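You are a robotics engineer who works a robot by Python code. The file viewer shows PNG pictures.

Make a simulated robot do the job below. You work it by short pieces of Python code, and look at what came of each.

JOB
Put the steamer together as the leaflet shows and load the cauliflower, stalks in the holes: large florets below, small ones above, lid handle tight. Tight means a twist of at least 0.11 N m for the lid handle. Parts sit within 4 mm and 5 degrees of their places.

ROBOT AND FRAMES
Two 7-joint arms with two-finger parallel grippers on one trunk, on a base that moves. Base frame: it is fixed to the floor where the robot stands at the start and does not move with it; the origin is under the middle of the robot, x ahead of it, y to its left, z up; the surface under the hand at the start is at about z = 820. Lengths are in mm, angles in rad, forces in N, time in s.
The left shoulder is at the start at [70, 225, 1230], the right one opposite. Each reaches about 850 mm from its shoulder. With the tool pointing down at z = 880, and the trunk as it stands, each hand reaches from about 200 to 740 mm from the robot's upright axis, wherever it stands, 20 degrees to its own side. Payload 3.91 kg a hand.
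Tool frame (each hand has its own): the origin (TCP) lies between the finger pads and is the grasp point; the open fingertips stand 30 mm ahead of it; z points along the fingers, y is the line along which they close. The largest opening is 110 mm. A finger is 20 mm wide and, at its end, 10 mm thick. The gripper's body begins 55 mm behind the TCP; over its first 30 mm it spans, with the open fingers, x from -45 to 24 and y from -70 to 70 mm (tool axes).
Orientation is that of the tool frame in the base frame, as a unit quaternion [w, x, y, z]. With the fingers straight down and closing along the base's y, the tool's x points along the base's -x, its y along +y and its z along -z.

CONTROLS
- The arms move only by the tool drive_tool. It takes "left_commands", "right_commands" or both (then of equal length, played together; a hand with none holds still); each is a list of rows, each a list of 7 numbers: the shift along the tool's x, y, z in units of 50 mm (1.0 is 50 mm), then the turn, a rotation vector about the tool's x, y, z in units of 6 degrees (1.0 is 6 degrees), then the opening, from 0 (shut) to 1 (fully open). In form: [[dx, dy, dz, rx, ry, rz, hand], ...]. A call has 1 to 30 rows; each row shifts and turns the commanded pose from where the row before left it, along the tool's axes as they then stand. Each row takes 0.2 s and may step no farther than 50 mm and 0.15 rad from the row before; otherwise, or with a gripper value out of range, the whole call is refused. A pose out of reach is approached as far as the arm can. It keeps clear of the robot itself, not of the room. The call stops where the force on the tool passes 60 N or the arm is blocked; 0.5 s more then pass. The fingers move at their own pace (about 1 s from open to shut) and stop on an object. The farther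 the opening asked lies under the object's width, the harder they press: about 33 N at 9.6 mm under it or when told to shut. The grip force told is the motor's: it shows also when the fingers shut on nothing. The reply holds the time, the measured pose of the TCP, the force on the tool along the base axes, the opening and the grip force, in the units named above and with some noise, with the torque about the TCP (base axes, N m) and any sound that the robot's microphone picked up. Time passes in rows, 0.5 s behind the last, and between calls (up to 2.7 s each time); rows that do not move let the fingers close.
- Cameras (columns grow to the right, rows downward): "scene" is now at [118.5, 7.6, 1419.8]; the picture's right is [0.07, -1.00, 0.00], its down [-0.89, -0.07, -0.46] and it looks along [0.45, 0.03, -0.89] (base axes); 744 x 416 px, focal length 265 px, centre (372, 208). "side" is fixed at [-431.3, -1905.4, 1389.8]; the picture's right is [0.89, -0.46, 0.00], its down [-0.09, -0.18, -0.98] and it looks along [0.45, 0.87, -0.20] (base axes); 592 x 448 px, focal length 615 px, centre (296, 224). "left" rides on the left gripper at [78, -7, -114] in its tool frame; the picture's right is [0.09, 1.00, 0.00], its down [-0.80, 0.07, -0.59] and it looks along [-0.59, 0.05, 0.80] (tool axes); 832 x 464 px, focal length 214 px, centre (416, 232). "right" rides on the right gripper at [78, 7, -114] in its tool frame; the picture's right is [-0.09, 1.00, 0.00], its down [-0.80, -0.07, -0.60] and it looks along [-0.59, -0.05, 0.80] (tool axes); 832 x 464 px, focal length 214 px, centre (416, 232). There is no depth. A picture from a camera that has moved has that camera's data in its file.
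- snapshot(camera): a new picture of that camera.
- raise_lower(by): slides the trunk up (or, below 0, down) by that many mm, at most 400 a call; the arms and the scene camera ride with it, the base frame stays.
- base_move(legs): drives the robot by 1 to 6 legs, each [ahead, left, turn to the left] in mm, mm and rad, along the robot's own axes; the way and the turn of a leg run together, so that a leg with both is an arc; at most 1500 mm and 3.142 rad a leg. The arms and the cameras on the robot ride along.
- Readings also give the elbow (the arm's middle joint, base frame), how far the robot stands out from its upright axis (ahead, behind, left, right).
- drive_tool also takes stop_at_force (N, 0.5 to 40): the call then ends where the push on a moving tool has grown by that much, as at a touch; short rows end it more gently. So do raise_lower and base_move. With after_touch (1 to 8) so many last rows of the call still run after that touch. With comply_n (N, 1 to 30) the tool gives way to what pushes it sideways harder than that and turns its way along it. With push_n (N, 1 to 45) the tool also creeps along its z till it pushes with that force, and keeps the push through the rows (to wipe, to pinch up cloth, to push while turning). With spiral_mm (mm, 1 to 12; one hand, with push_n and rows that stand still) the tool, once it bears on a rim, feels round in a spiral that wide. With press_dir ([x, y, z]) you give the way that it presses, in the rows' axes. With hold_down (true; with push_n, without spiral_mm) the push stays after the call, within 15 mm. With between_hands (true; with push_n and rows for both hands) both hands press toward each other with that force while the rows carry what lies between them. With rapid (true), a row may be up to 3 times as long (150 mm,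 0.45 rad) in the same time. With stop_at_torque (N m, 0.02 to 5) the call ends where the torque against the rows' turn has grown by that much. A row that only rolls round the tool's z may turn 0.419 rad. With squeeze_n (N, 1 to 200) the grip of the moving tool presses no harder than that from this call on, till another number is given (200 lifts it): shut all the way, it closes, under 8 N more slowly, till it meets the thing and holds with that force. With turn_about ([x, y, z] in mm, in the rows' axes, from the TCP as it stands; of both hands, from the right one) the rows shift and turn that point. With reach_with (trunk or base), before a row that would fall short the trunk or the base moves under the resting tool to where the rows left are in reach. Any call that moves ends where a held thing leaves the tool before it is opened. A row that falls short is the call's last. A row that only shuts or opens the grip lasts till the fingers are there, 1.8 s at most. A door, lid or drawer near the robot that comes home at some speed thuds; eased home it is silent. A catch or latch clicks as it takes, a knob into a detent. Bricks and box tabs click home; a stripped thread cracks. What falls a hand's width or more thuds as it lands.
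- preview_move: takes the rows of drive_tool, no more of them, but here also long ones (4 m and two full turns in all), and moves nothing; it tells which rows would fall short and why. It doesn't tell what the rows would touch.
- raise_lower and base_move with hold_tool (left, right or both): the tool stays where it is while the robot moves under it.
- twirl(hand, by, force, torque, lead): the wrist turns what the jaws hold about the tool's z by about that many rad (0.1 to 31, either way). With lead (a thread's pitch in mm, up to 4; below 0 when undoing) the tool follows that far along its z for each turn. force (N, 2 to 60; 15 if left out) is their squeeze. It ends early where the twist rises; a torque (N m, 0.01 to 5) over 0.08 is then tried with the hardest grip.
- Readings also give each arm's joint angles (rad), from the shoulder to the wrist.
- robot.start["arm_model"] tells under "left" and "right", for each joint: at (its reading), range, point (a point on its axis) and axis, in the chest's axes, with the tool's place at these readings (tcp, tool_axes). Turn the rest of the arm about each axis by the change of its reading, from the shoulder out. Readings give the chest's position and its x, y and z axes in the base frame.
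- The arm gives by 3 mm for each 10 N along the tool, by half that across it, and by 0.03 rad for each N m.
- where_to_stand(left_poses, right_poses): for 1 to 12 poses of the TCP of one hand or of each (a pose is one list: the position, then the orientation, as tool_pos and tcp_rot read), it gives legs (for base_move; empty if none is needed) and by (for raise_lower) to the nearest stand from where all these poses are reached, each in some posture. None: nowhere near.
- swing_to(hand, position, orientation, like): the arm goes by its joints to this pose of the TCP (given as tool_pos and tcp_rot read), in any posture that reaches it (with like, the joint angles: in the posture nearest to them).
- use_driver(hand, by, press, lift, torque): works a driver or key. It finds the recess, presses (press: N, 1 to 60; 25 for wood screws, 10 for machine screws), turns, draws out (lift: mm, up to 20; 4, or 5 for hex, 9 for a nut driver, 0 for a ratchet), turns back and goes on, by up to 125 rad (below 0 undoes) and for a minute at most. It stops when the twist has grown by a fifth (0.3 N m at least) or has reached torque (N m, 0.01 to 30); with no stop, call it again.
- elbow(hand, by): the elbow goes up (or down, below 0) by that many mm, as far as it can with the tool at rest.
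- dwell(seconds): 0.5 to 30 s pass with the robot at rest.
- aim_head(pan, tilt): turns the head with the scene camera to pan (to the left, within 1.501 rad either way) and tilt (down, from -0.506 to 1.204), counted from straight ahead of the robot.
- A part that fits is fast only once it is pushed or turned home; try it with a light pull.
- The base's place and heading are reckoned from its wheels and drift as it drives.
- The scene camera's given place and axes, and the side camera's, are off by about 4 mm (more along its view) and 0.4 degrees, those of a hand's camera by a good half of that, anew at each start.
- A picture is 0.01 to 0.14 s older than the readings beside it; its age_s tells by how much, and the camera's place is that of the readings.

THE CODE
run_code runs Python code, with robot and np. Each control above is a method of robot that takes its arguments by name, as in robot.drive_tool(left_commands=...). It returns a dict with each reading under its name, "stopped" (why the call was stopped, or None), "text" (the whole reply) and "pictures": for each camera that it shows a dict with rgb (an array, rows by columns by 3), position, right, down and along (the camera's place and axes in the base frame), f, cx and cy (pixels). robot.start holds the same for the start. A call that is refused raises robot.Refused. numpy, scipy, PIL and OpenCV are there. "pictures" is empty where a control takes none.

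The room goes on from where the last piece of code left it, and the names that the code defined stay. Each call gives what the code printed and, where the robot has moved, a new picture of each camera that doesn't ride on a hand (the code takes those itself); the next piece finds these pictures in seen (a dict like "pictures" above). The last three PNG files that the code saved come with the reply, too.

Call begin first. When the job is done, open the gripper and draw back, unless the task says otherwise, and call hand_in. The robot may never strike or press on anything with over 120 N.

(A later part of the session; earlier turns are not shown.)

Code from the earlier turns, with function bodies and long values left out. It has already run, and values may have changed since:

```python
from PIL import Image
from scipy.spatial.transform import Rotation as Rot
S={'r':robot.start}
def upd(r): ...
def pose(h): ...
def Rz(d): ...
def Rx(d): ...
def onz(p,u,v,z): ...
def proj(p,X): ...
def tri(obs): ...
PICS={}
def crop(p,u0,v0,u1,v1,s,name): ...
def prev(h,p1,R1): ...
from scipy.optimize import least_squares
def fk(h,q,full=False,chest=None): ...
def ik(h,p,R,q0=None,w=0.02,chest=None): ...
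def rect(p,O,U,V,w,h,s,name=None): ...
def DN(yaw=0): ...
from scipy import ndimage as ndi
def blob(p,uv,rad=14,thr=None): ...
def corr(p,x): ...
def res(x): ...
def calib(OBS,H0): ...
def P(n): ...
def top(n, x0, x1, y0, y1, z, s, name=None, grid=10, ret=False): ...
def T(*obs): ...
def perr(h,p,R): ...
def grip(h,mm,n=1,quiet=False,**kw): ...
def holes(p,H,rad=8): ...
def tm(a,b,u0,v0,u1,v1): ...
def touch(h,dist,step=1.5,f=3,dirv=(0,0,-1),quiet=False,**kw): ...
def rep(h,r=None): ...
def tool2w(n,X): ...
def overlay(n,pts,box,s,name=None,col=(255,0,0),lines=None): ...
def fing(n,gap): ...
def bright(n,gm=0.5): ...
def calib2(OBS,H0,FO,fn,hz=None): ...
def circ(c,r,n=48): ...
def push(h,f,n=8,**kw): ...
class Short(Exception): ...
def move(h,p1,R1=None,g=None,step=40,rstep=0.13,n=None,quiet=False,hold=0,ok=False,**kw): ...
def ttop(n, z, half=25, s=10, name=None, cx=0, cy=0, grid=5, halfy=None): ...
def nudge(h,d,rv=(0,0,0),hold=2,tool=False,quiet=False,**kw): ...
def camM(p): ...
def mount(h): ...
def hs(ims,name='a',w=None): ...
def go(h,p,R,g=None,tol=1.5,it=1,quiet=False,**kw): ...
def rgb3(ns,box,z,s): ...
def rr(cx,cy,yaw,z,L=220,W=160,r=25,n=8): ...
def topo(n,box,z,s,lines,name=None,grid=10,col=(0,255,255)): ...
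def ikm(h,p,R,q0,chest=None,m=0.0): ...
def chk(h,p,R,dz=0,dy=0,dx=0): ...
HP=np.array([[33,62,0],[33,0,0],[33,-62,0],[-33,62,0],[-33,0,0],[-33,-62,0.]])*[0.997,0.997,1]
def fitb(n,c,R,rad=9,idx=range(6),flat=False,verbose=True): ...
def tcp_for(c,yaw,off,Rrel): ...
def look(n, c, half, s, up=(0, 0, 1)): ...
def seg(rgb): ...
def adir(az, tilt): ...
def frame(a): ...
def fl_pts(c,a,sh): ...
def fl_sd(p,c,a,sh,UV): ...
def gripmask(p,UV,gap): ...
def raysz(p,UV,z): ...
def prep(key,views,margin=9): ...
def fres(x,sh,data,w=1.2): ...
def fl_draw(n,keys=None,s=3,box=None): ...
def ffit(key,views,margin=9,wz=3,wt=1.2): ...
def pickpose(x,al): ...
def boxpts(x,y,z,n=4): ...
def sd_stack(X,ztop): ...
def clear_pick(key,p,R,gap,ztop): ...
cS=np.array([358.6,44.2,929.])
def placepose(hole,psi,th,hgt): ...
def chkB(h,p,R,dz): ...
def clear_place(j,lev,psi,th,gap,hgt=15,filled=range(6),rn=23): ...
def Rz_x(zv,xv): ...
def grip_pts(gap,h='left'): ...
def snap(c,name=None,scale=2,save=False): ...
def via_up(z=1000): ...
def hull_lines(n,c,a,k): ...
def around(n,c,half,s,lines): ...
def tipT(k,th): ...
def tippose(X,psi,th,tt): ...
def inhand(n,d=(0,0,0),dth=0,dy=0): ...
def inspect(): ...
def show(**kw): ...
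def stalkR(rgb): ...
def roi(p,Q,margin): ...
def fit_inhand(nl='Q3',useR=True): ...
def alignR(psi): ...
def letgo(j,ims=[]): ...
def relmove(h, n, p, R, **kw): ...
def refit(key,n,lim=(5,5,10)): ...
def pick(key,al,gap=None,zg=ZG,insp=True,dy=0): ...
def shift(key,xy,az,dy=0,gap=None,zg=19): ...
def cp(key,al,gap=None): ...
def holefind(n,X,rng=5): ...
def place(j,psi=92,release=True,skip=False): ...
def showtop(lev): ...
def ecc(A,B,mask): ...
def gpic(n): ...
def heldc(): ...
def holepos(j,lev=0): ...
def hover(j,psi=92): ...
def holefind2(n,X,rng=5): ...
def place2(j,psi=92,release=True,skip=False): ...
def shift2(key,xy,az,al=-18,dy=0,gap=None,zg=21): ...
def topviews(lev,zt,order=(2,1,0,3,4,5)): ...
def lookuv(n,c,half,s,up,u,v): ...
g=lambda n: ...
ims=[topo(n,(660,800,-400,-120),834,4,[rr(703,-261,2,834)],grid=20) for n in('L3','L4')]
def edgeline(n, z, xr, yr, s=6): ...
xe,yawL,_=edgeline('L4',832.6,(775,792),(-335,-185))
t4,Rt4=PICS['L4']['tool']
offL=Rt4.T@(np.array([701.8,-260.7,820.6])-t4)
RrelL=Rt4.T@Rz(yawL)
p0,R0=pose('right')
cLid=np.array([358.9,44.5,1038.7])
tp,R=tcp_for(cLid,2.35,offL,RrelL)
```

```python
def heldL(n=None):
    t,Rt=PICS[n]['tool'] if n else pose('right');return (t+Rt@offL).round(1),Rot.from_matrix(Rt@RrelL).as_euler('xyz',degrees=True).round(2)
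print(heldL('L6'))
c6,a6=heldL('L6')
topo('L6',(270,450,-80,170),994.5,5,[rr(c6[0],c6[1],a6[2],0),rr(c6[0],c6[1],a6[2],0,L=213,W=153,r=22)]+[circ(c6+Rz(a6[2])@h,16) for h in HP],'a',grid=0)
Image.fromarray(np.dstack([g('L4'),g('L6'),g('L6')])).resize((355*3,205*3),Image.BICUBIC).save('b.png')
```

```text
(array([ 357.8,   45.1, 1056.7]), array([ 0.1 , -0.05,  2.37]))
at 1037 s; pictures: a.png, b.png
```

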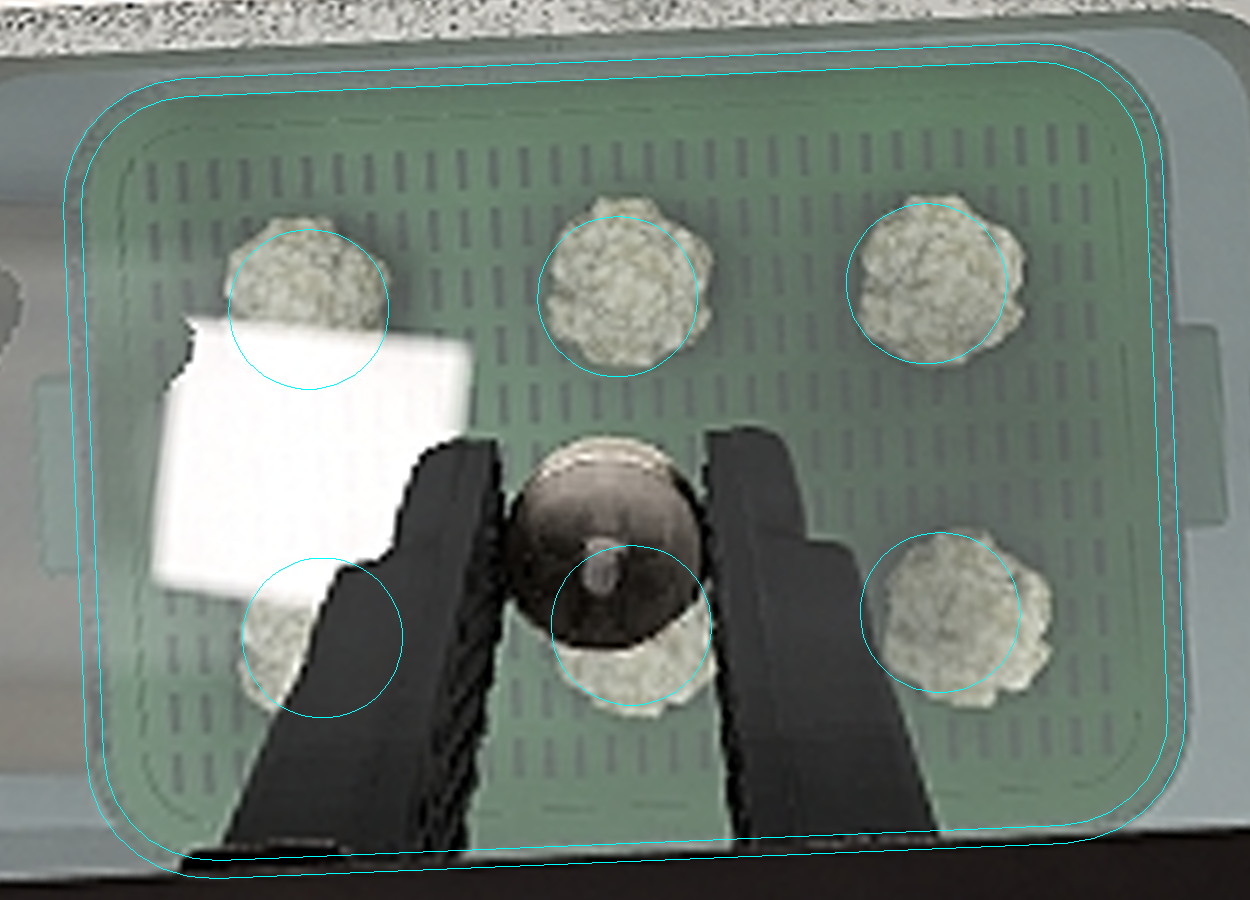

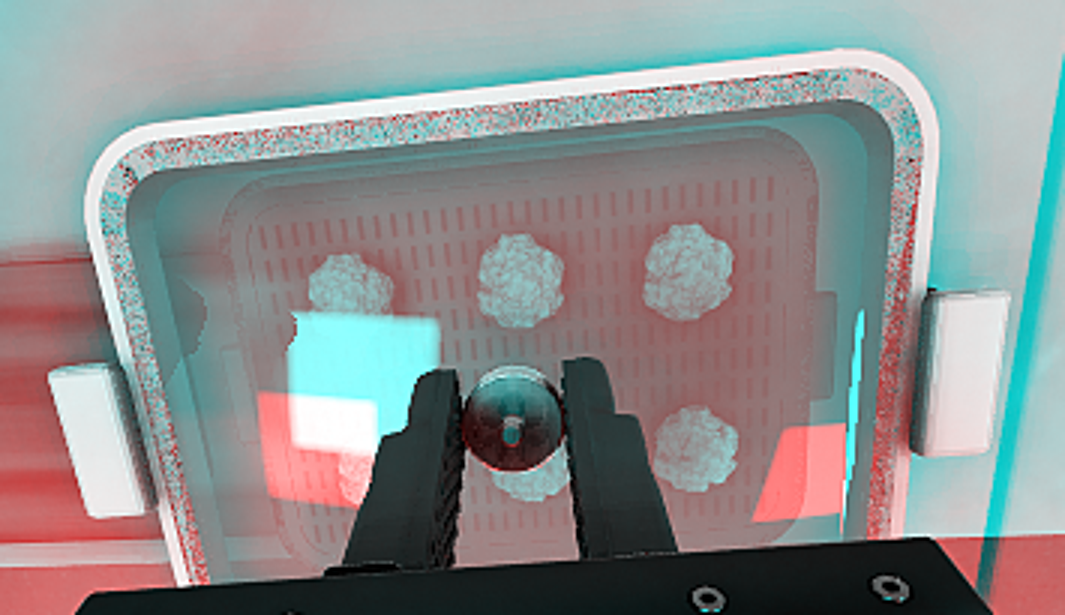

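```python
nudge('right',[0.9,-0.9,-5],hold=3,quiet=True);print(heldL())
r=touch('right',18,step=0.8,f=3);print(heldL())
r=nudge('right',[0,0,-0.6],hold=4);print(heldL())
```

```text
(array([ 359.8,   42.4, 1050.2]), array([-0.05, -0.08,  2.37]))
R t 1040.5 p [ 354.9   43.7 1100. ] z [ 0.345  0.015 -0.939] yaw 2.2 F [-1.1, 0.3, -1.9] T [0.04, 0.03, 0.03] gap 25.1 gf 33.3
    >> stopped in row 11 (right hand): the force on the tool changed by as much as was asked; the commanded pose now lies on the row's line, as far along as the tool got
(array([ 360.6,   43.4, 1043.9]), array([0.09, 0.03, 2.28]))
R t 1041.6 p [ 355.6   44.2 1099.4] z [ 0.348  0.015 -0.937] yaw 2.2 F [-1.14, -0.22, -0.91] T [0.01, -0.01, -0.01] gap 25.1 gf 33.3
(array([ 361.5,   43.9, 1043.3]), array([ 0.08, -0.2 ,  2.28]))
at 1042 s; pictures: scene, side
```

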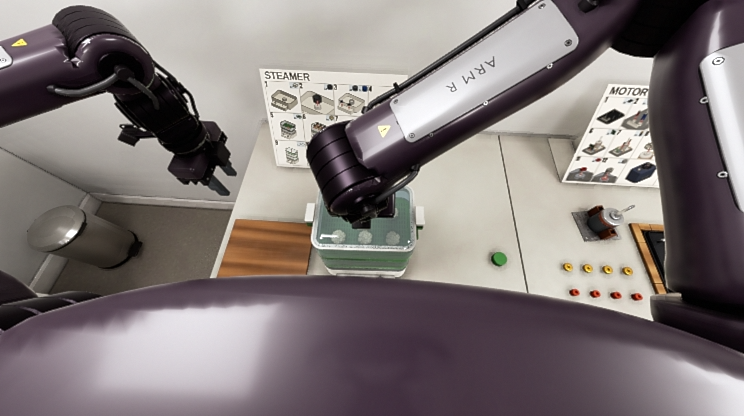

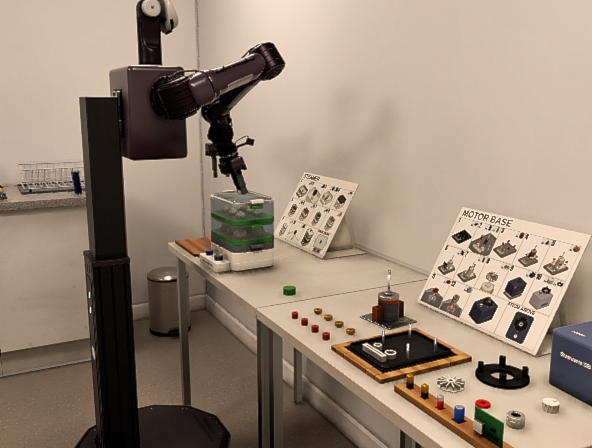

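```python
r=nudge('right',[-1.8,0,0.3],hold=4);print(heldL())
r=touch('right',9,step=0.7,f=3);print(heldL())
r=nudge('right',[0,0,-0.6],hold=4);print(heldL())
snap('right','L7');print(heldL('L7'))
Image.fromarray(np.dstack([g('L4'),g('L7'),g('L7')])).resize((355*3,205*3),Image.BICUBIC).save('b.png')
```

```text
R t 1042.7 p [ 354.2   43.7 1098.4] z [ 0.348  0.015 -0.937] yaw 2.2 F [0.02, 0.26, -1.38] T [0.0, -0.02, -0.04] gap 25.1 gf 33.1
(array([ 360.1,   43.4, 1042.3]), array([ 0.08, -0.2 ,  2.28]))
R t 1045.2 p [ 353.2   45.7 1093. ] z [ 0.346  0.013 -0.938] yaw 2.4 F [1.0, 0.6, -0.7] T [-0.02, 0.01, -0.02] gap 25.1 gf 33.5
    >> stopped in row 10 (right hand): the force on the tool changed by as much as was asked; the commanded pose now lies on the row's line, as far along as the tool got
(array([ 359. ,   45.3, 1036.9]), array([-0.07, -0.08,  2.48]))
R t 1046.3 p [ 354.    43.9 1095. ] z [ 0.346  0.013 -0.938] yaw 2.4 F [0.11, -0.05, -1.35] T [0.0, 0.01, 0.01] gap 25.1 gf 32.8
(array([ 359.8,   43.5, 1038.9]), array([-0.07, -0.08,  2.48]))
(array([ 358.4,   43.5, 1038.1]), array([-0.01, -0.1 ,  2.38]))
at 1046 s; pictures: scene, side, b.png
```

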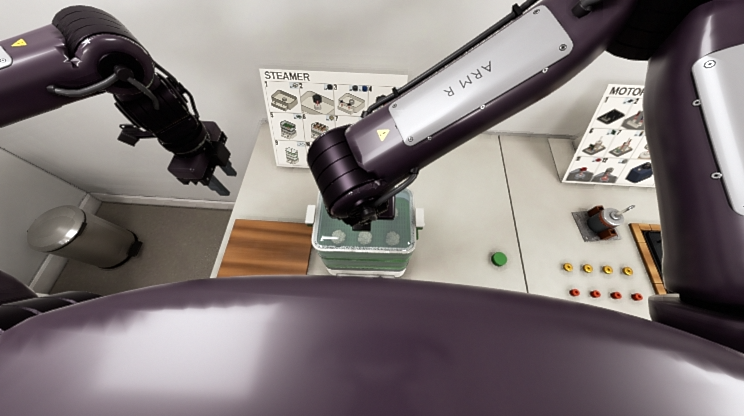

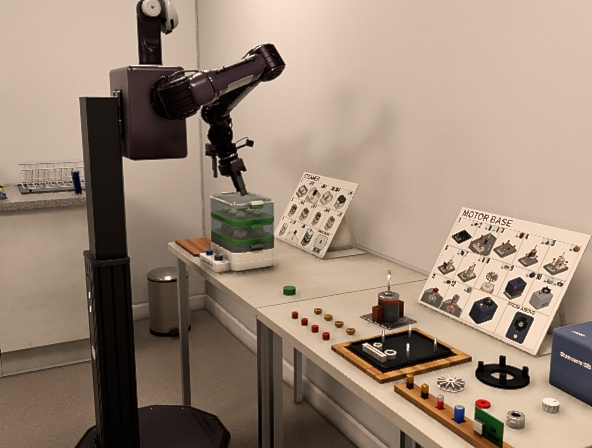

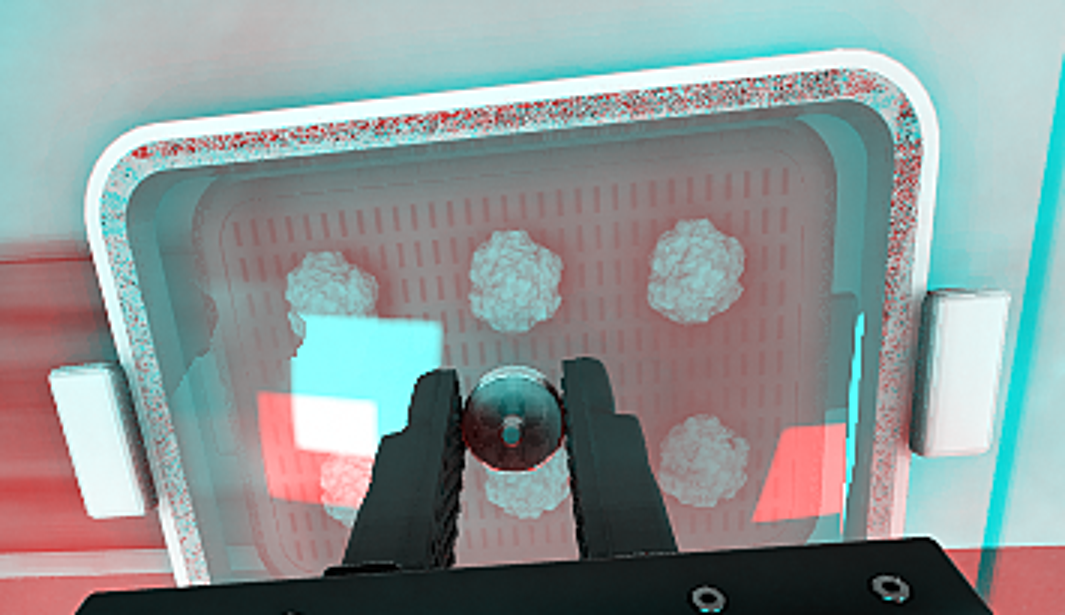

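```python
r=nudge('right',[0,0,-1.0],hold=4);print(heldL())
grip('right',44,n=2)
p0,R0=pose('right')
move('right',p0+[0,0,30],R0,step=8,quiet=True,hold=2)
snap('right','L8',save=True)
snap('side','sd');Image.fromarray(look('sd',cS+[0,0,70],(170,130),3.5)).save('a.png')
```

```text
R t 1047.4 p [ 354.2   43.9 1095. ] z [ 0.348  0.015 -0.937] yaw 2.3 F [-0.6, -0.01, 2.02] T [-0.03, 0.0, 0.01] gap 25.1 gf 33.3
(array([ 360.1,   43.6, 1038.9]), array([ 0.06, -0.2 ,  2.39]))
R t 1048.4 p [ 354.1   44.  1094.7] z [ 0.345  0.013 -0.939] yaw 2.2 F [-0.74, -0.75, 3.08] T [0.0, 0.05, -0.02] gap 44.1 gf 0.0
at 1050 s; pictures: scene, side, L8.png, a.png
```

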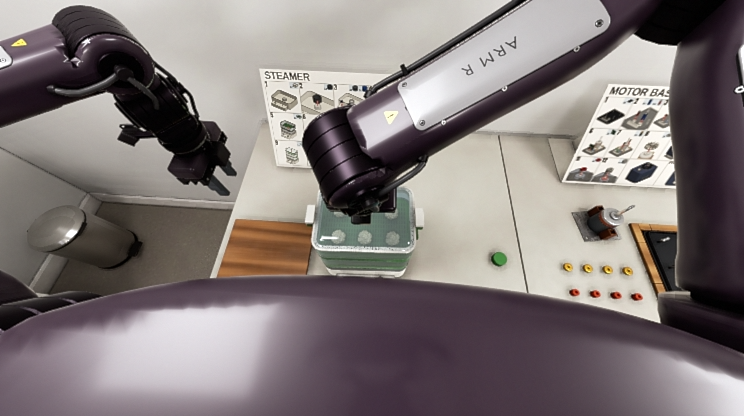

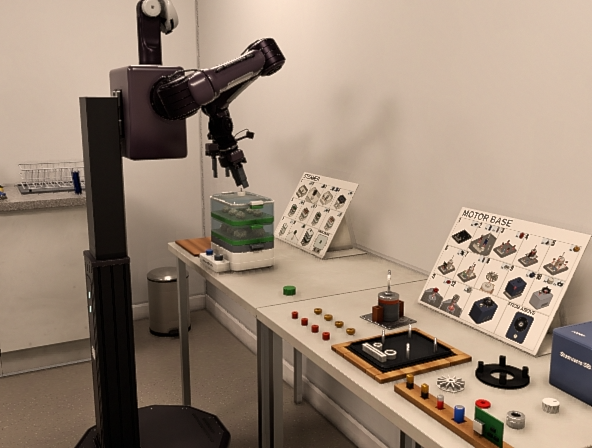

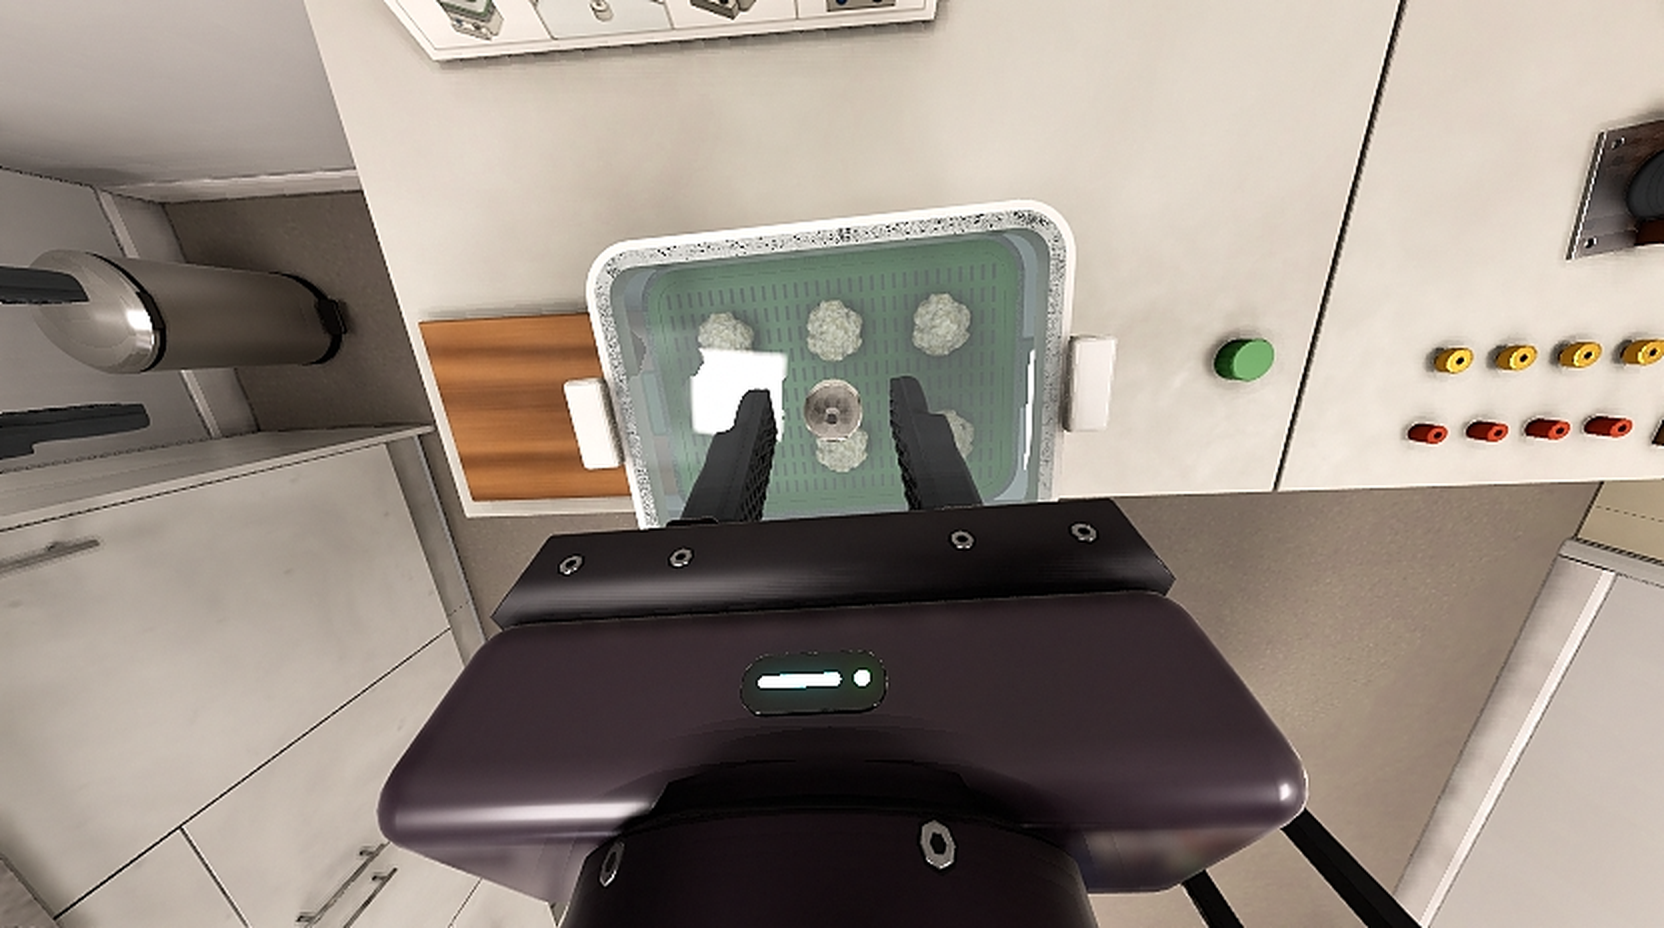

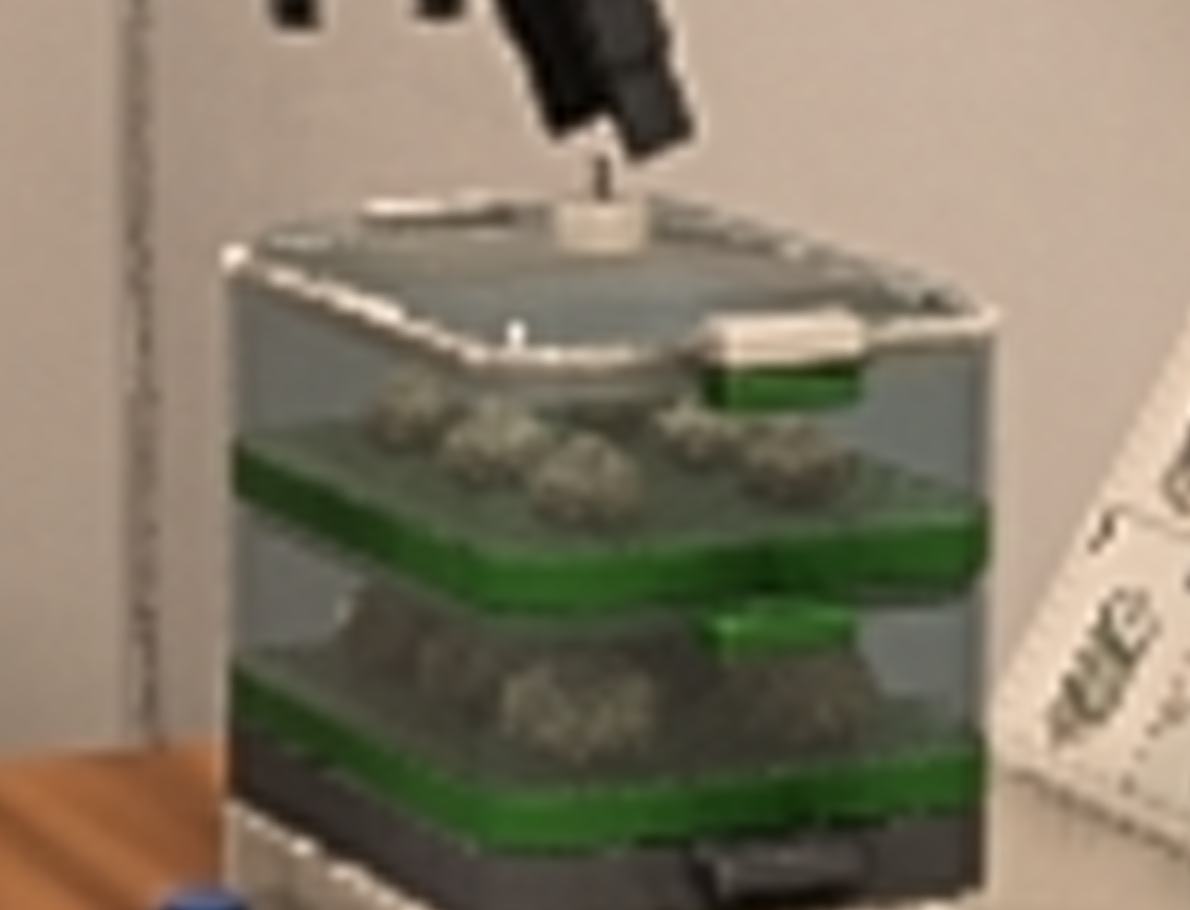

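```python
move('right',[350,44,1135],DN(0),quiet=True,hold=3);snap('right','S1')
move('right',[356,44,1135],DN(-90),quiet=True,hold=3);snap('right','S2')
move('right',[356,-150,1135],DN(-45),quiet=True)
move('right',[351,-330,1000],DN(-90),quiet=True,g=56/110)
move('right',[351,-338,915],DN(-90),quiet=True,hold=3);snap('right','H1')
move('right',[351,-338,915],DN(0),quiet=True,hold=3);snap('right','H2',save=True)
ims=[Image.fromarray(look(n,c_,28,9)) for n,c_ in(('S1',[359,44,1072]),('S2',[359,44,1072]),('H1',[351,-338,830]),('H2',[351,-338,830]))];hs(ims,'a',2)
```

```text
at 1064 s; pictures: scene, side, H2.png, a.png
```

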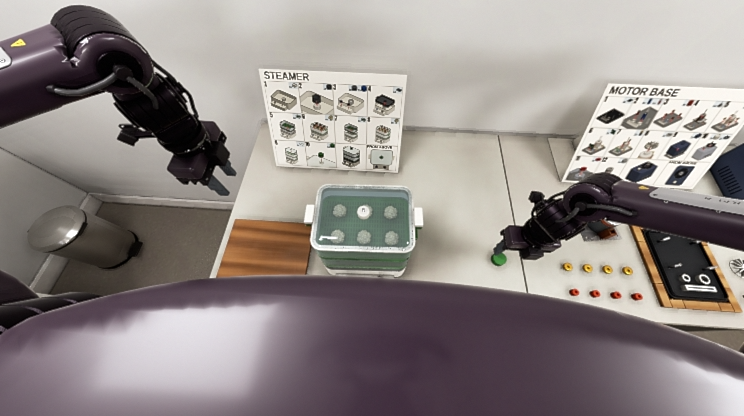

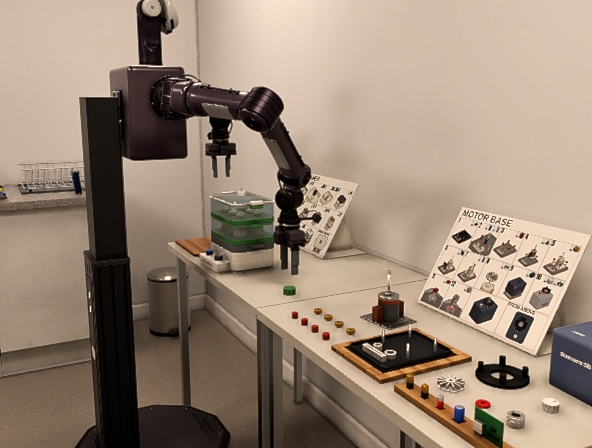

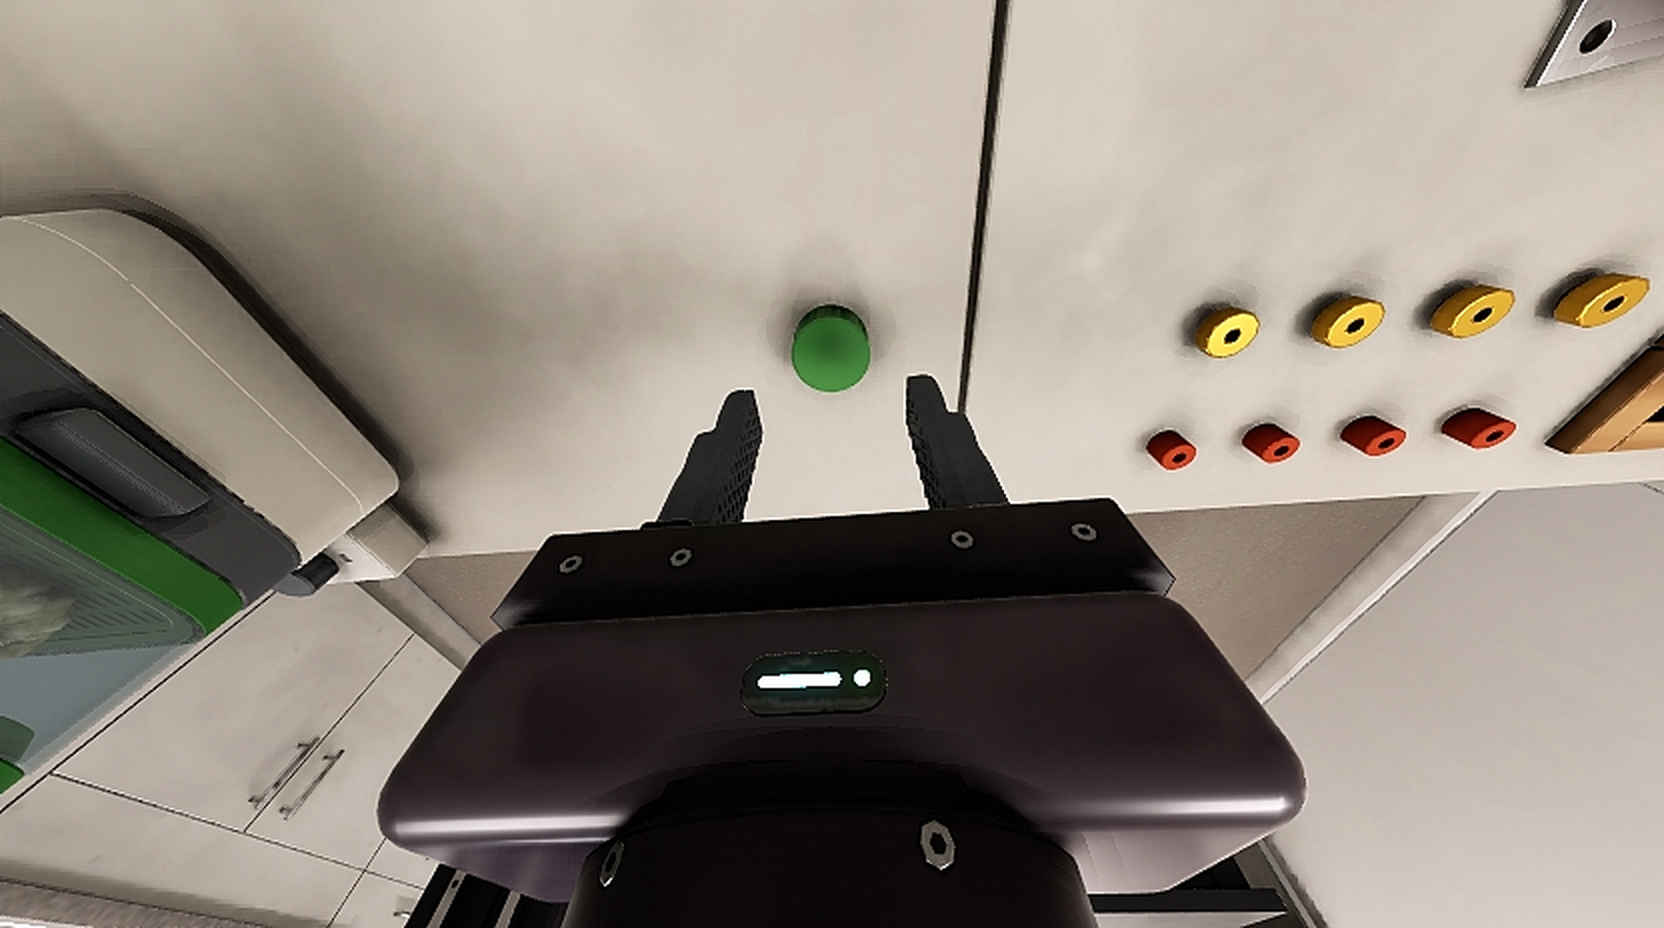

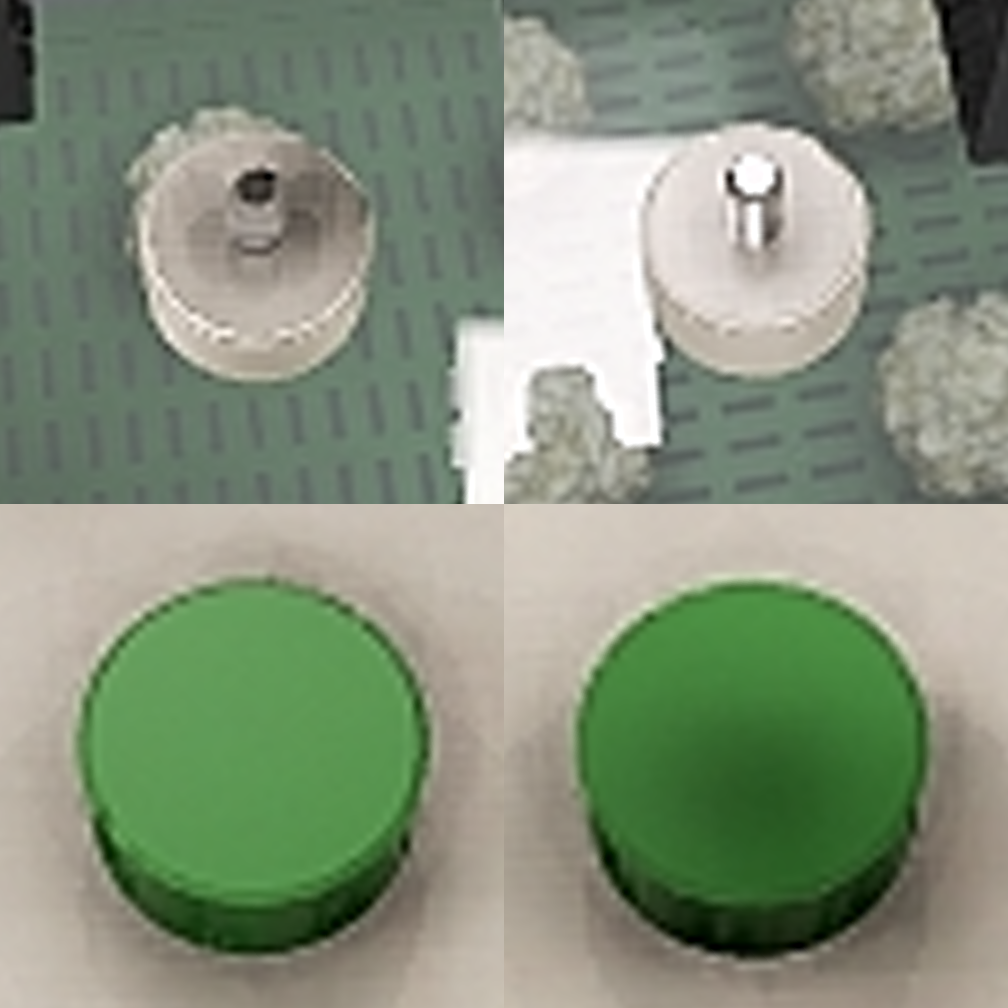

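```python
def cyl_sd(p,c0,c1,r,UV):
    a=np.array(c1,float)-c0;a/=np.linalg.norm(a);u=np.cross(a,[1,0.3,0.1]);u/=np.linalg.norm(u);v=np.cross(a,u);t=np.linspace(0,2*np.pi,72,endpoint=False)
    ring=r*(np.cos(t)[:,None]*u+np.sin(t)[:,None]*v);pts=proj(p,np.vstack([c0+ring,c1+ring]))
    from scipy.spatial import ConvexHull
    E=ConvexHull(pts).equations;return (UV@E[:,:2].T+E[:,2]).max(1)
def greenmask(n,c,half=34):
    p=P(n);uv=proj(p,c).astype(int);sl=(slice(uv[1]-half,uv[1]+half),slice(uv[0]-half,uv[0]+half));im=p['rgb'][sl].astype(float)
    vv,uu=np.mgrid[sl];UV=np.stack([uu.ravel()+.5,vv.ravel()+.5],1)
    return p,UV,im
D=[]
for n in('H1','H2'):
    p,UV,im=greenmask(n,[351,-338,830]);b=im[...,2].ravel();m=np.clip((135-b)/60,0,1);D.append((p,UV,m))
def f(x): return np.concatenate([1/(1+np.exp(np.clip(cyl_sd(p,np.array([x[0],x[1],820.6]),np.array([x[0],x[1],x[2]]),x[3],UV)/0.5,-20,20)))-m for p,UV,m in D])
s=least_squares(f,[351,-338,839,18.5]);HX=s.x;print(HX,np.std(s.fun))
c_=[359,44,1072]
BT2=T(*[lookuv(n,c_,28,9,(0,0,1),*uv) for n,uv in(('S1',(256,232)),('S2',(757-504,226)))])
ST2=T(*[lookuv(n,c_,28,9,(0,0,1),*uv) for n,uv in(('S1',(256,186)),('S2',(755-504,178)))])
hs([around(n,[351,-338,830],36,7,[circ([HX[0],HX[1],z],HX[3]) for z in(820.6,HX[2])]) for n in('H1','H2')])
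```

```text
[ 351.745 -338.287  832.519   20.477] 0.14687357533769646
[ 359.129   44.393 1078.095] [array([ 0. , -0.1]), array([0., 0.])]
[ 358.882   44.36  1089.968] [array([ 0.1, -0.1]), array([0.1, 0.1])]
at 1064 s; pictures: a.png
```

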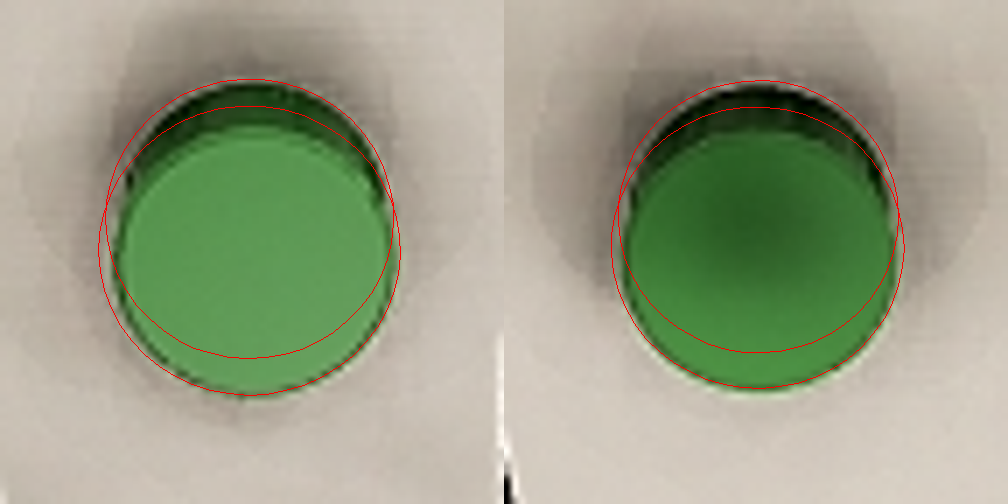

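```python
D=[]
for n in('H1','H2'):
    p,UV,im=greenmask(n,[351,-338,830]);b=im[...,2].ravel();rch=im[...,0].ravel();gch=im[...,1].ravel()
    m=np.clip((100-b)/40+0.5,0,1)*(b<100)+0*b
    m=np.maximum(np.clip(((gch-rch)+5)/30,0,1),np.clip((85-b)/40,0,1));D.append((p,UV,m))
s=least_squares(f,[351,-338,839,18.5]);HX=s.x;print(HX,np.std(s.fun))
c_=[351,-338,830]
HT=T(*[lookuv(n,c_,28,9,(0,0,1),*uv) for n,uv in(('H1',(254,738-504)),('H2',(753-504,741-504)))])
hs([around(n,[351,-338,830],36,7,[circ([HX[0],HX[1],z],HX[3]) for z in(820.6,HX[2])]) for n in('H1','H2')])
```

```text
[ 351.19  -338.48   835.799   19.706] 0.052658764694191715
[ 351.3   -338.257  835.48 ] [array([-0.1, -0.1]), array([-0.1,  0.1])]
at 1064 s; pictures: a.png
```

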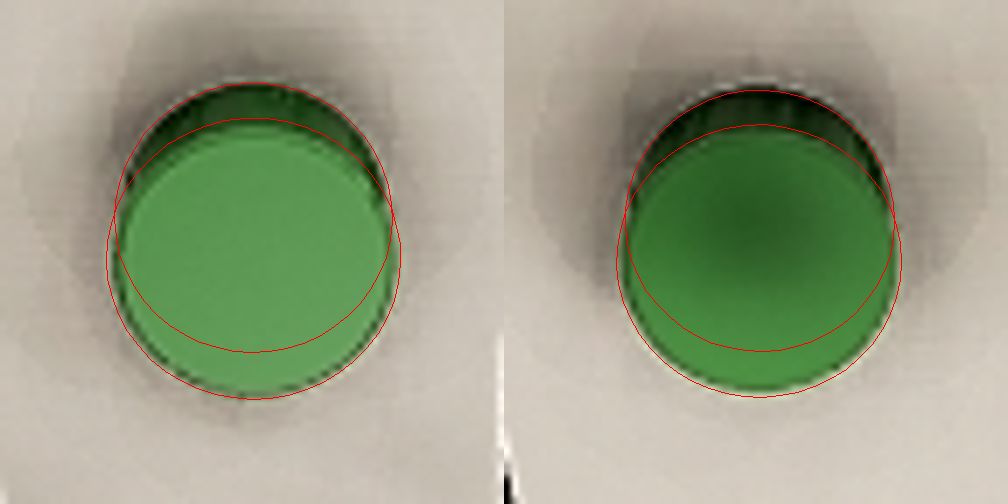

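```python
go('right',[351.2,-338.4,875],DN(0),step=15,quiet=True)
snap('right','H3');t,Rt=PICS['H3']['tool'];print(t)
r=relmove('right','H3',np.array([351.2,-338.4,853.5]),DN(0),step=4,stop_at_force=3,hold=3)
snap('right','H4');t,Rt=PICS['H4']['tool'];print(t)
def fith(n,x0,r=19.3,h=16.0):
    # handle bottom centre, upright, bottom height fixed
    p,UV,im=greenmask(n,np.array(x0)+[0,0,8],42);b=im[...,2].ravel();rch=im[...,0].ravel();gch=im[...,1].ravel()
    m=np.clip(((gch-rch)+0)/16,0,1);ok=~gripmask(p,UV,PICS[n]['gap']) if False else np.ones(len(m),bool)
    def f(x): return (1/(1+np.exp(np.clip(cyl_sd(p,np.array([x[0],x[1],x0[2]]),np.array([x[0],x[1],x0[2]+x[2]]),x[3],UV)/0.5,-20,20)))-m)[ok]
    s=least_squares(f,[x0[0],x0[1],h,r]);return s.x
for n in('H3','H4'): print(fith(n,[351.2,-338.4,820.6]))
hs([around(n,[351,-338,830],46,7,[circ([HX[0],HX[1],z],19.2) for z in(820.6,HX[2])]) for n in('H3','H4')])
```

```text
[ 351.394 -336.841  874.376]
R t 1067.3 p [ 351.  -339.4  853.8] z [-0.002  0.002 -1.   ] yaw -0.0 F [-0.01, -0.12, -0.08] T [0.0, -0.01, 0.01] gap 55.8 gf 0.1
[ 351.79  -340.666  854.181]
[ 352.402 -338.449   18.767   18.366]
[ 351.643 -339.724   18.813   18.207]
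at 1067 s; pictures: scene, side, a.png
```

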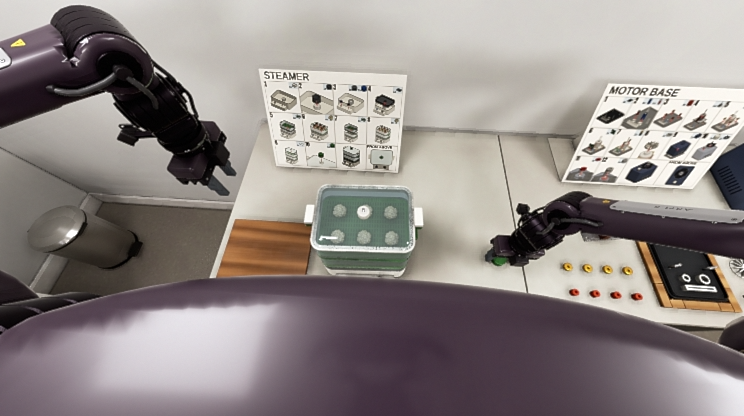

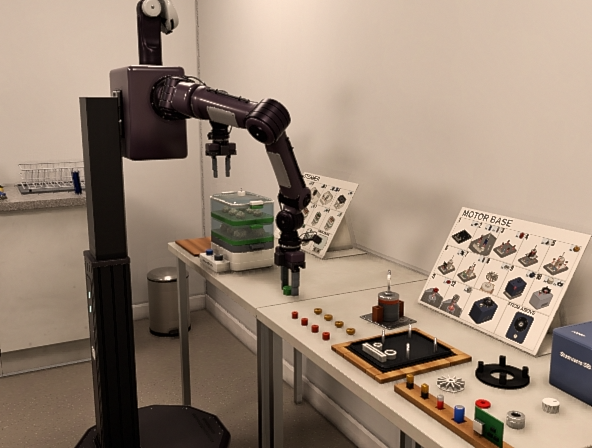

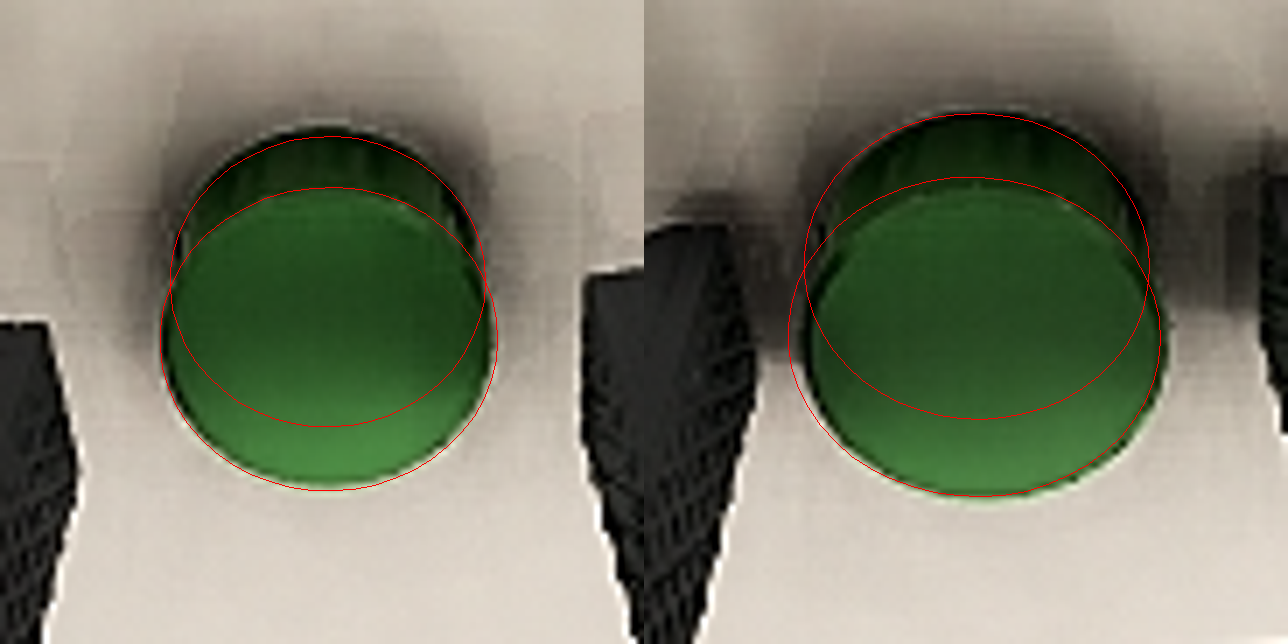

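```python
nudge('right',[0,0.5,-0.3],quiet=True,hold=1)
grip('right',42,n=1,quiet=True);grip('right',0,n=3,squeeze_n=200)
snap('right','H5');t5,Rt5=PICS['H5']['tool'];x5=fith('H5',[351.5,-339,820.6]);print(t5,x5)
offH=Rt5.T@(np.array([x5[0],x5[1],820.6])-t5);print('offH',offH)
p0,R0=pose('right')
move('right',p0+[0,0,30],R0,step=10,quiet=True)
move('right',[360,-300,1100],DN(0),quiet=True)
move('right',[359,-130,1170],DN(0),quiet=True)
go('right',[359,44.4,1175],DN(0))
print(S['r']['right_joint angles'],S['r']['chest position']);print([l for l in S['r']['text'].split('\n') if 'allow' in l])
snap('right','H6',save=True)
```

```text
R t 1069.9 p [ 350.8 -338.9  853.8] z [ 0.     0.002 -1.   ] yaw -0.1 F [-0.25, -0.25, 0.7] T [-0.01, 0.05, 0.02] gap 36.0 gf 32.7
[ 352.056 -337.919  853.593] [ 353.476 -338.647   20.865   17.513]
offH [ 1.492  0.826 32.987]
R t 1078.9 p [ 358.5   46.2 1174.6] z [ 0.     0.004 -1.   ] yaw -0.1 F [0.28, -0.14, -0.28] T [0.02, 0.0, 0.03] gap 36.0 gf 32.7
[2.044, 0.101, -1.841, 1.923, -1.196, 0.36, 0.26] [5.1, 2.7, 1393.9]
["right joints allow a turn about the tool's z of: [2.793, -3.665]"]
at 1079 s; pictures: scene, side, H6.png
```

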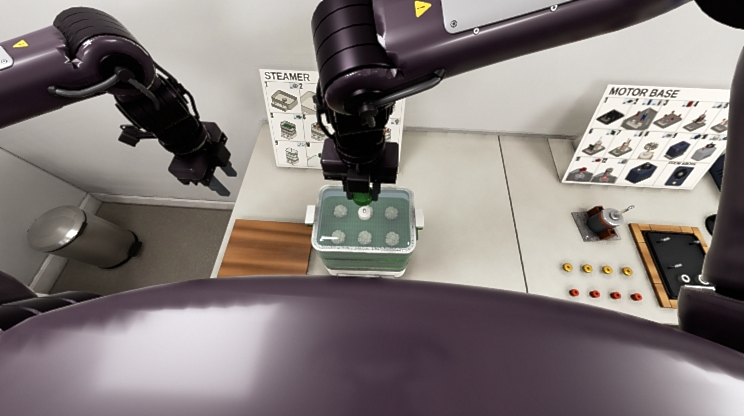

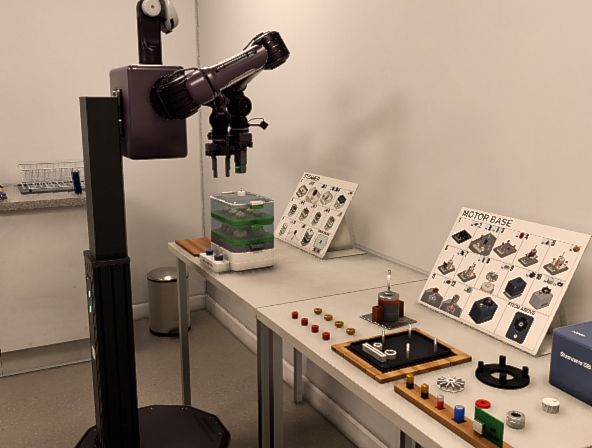

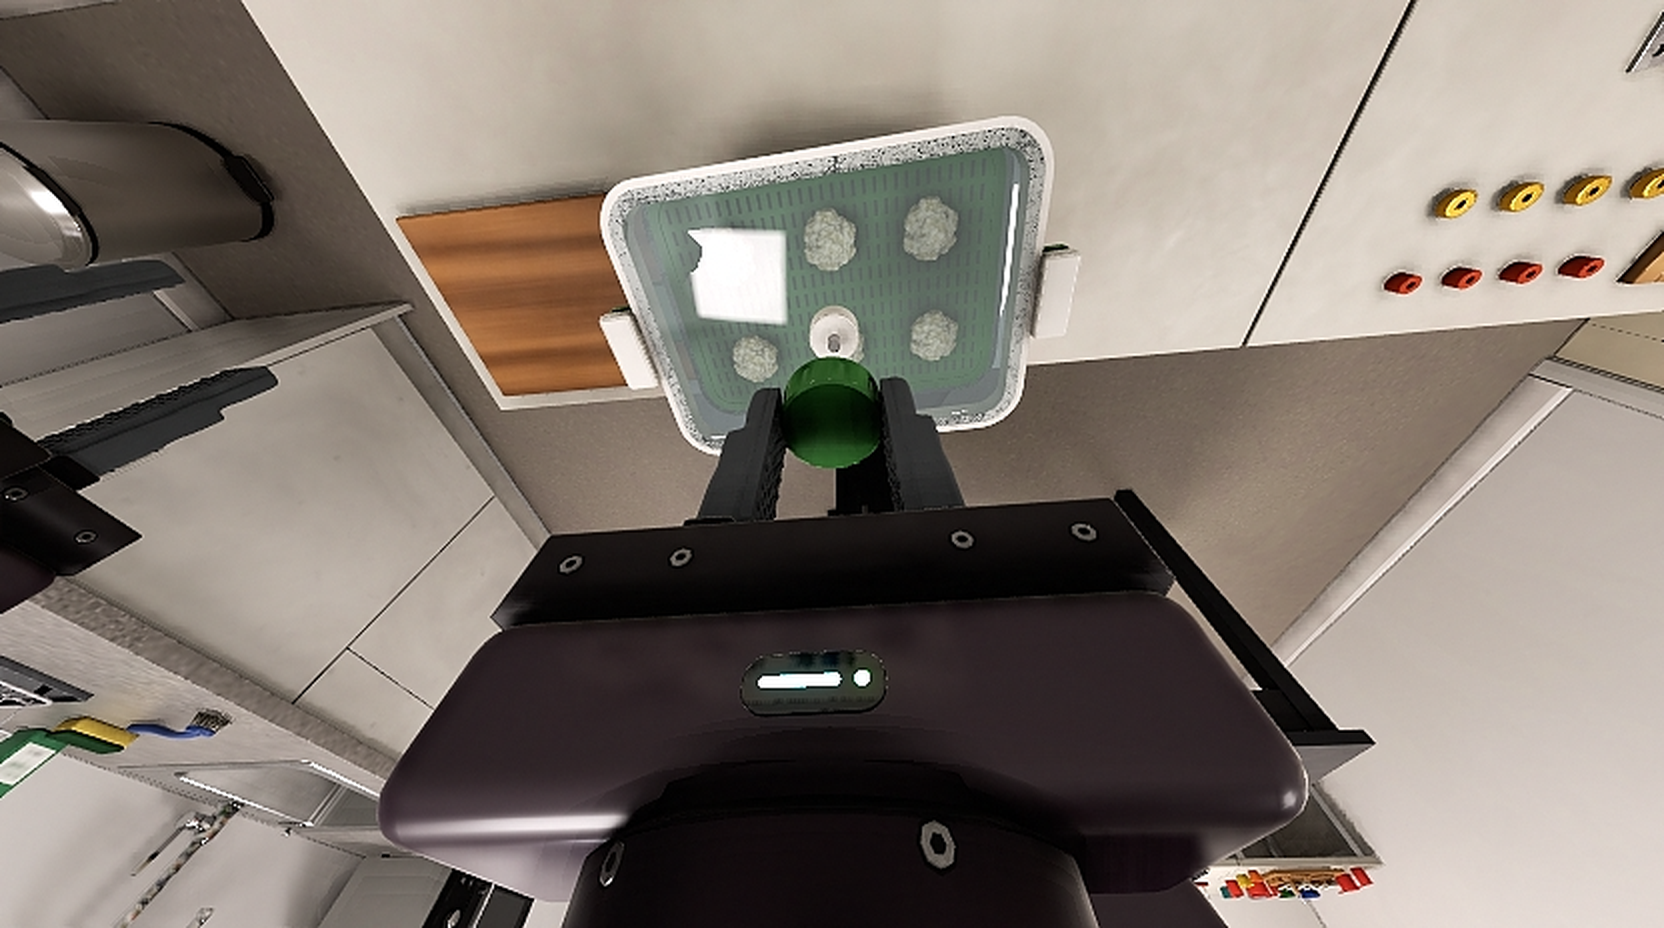

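```python
t,Rt=PICS['H6']['tool'];print(t)
ring=lambda x,y,z,r:t+circ([x,y,z],r)@Rt.T
overlay('H6',[],(375,140,460,245),10,'a',lines=[ring(0.5,0,33,18.5),ring(0.5,0,15,18.5),circ([359.1,44.4,1077.5],13),circ([359,44.4,1089.5],3)])
```

```text
[ 357.375   45.306 1175.657]
at 1079 s; pictures: a.png
```

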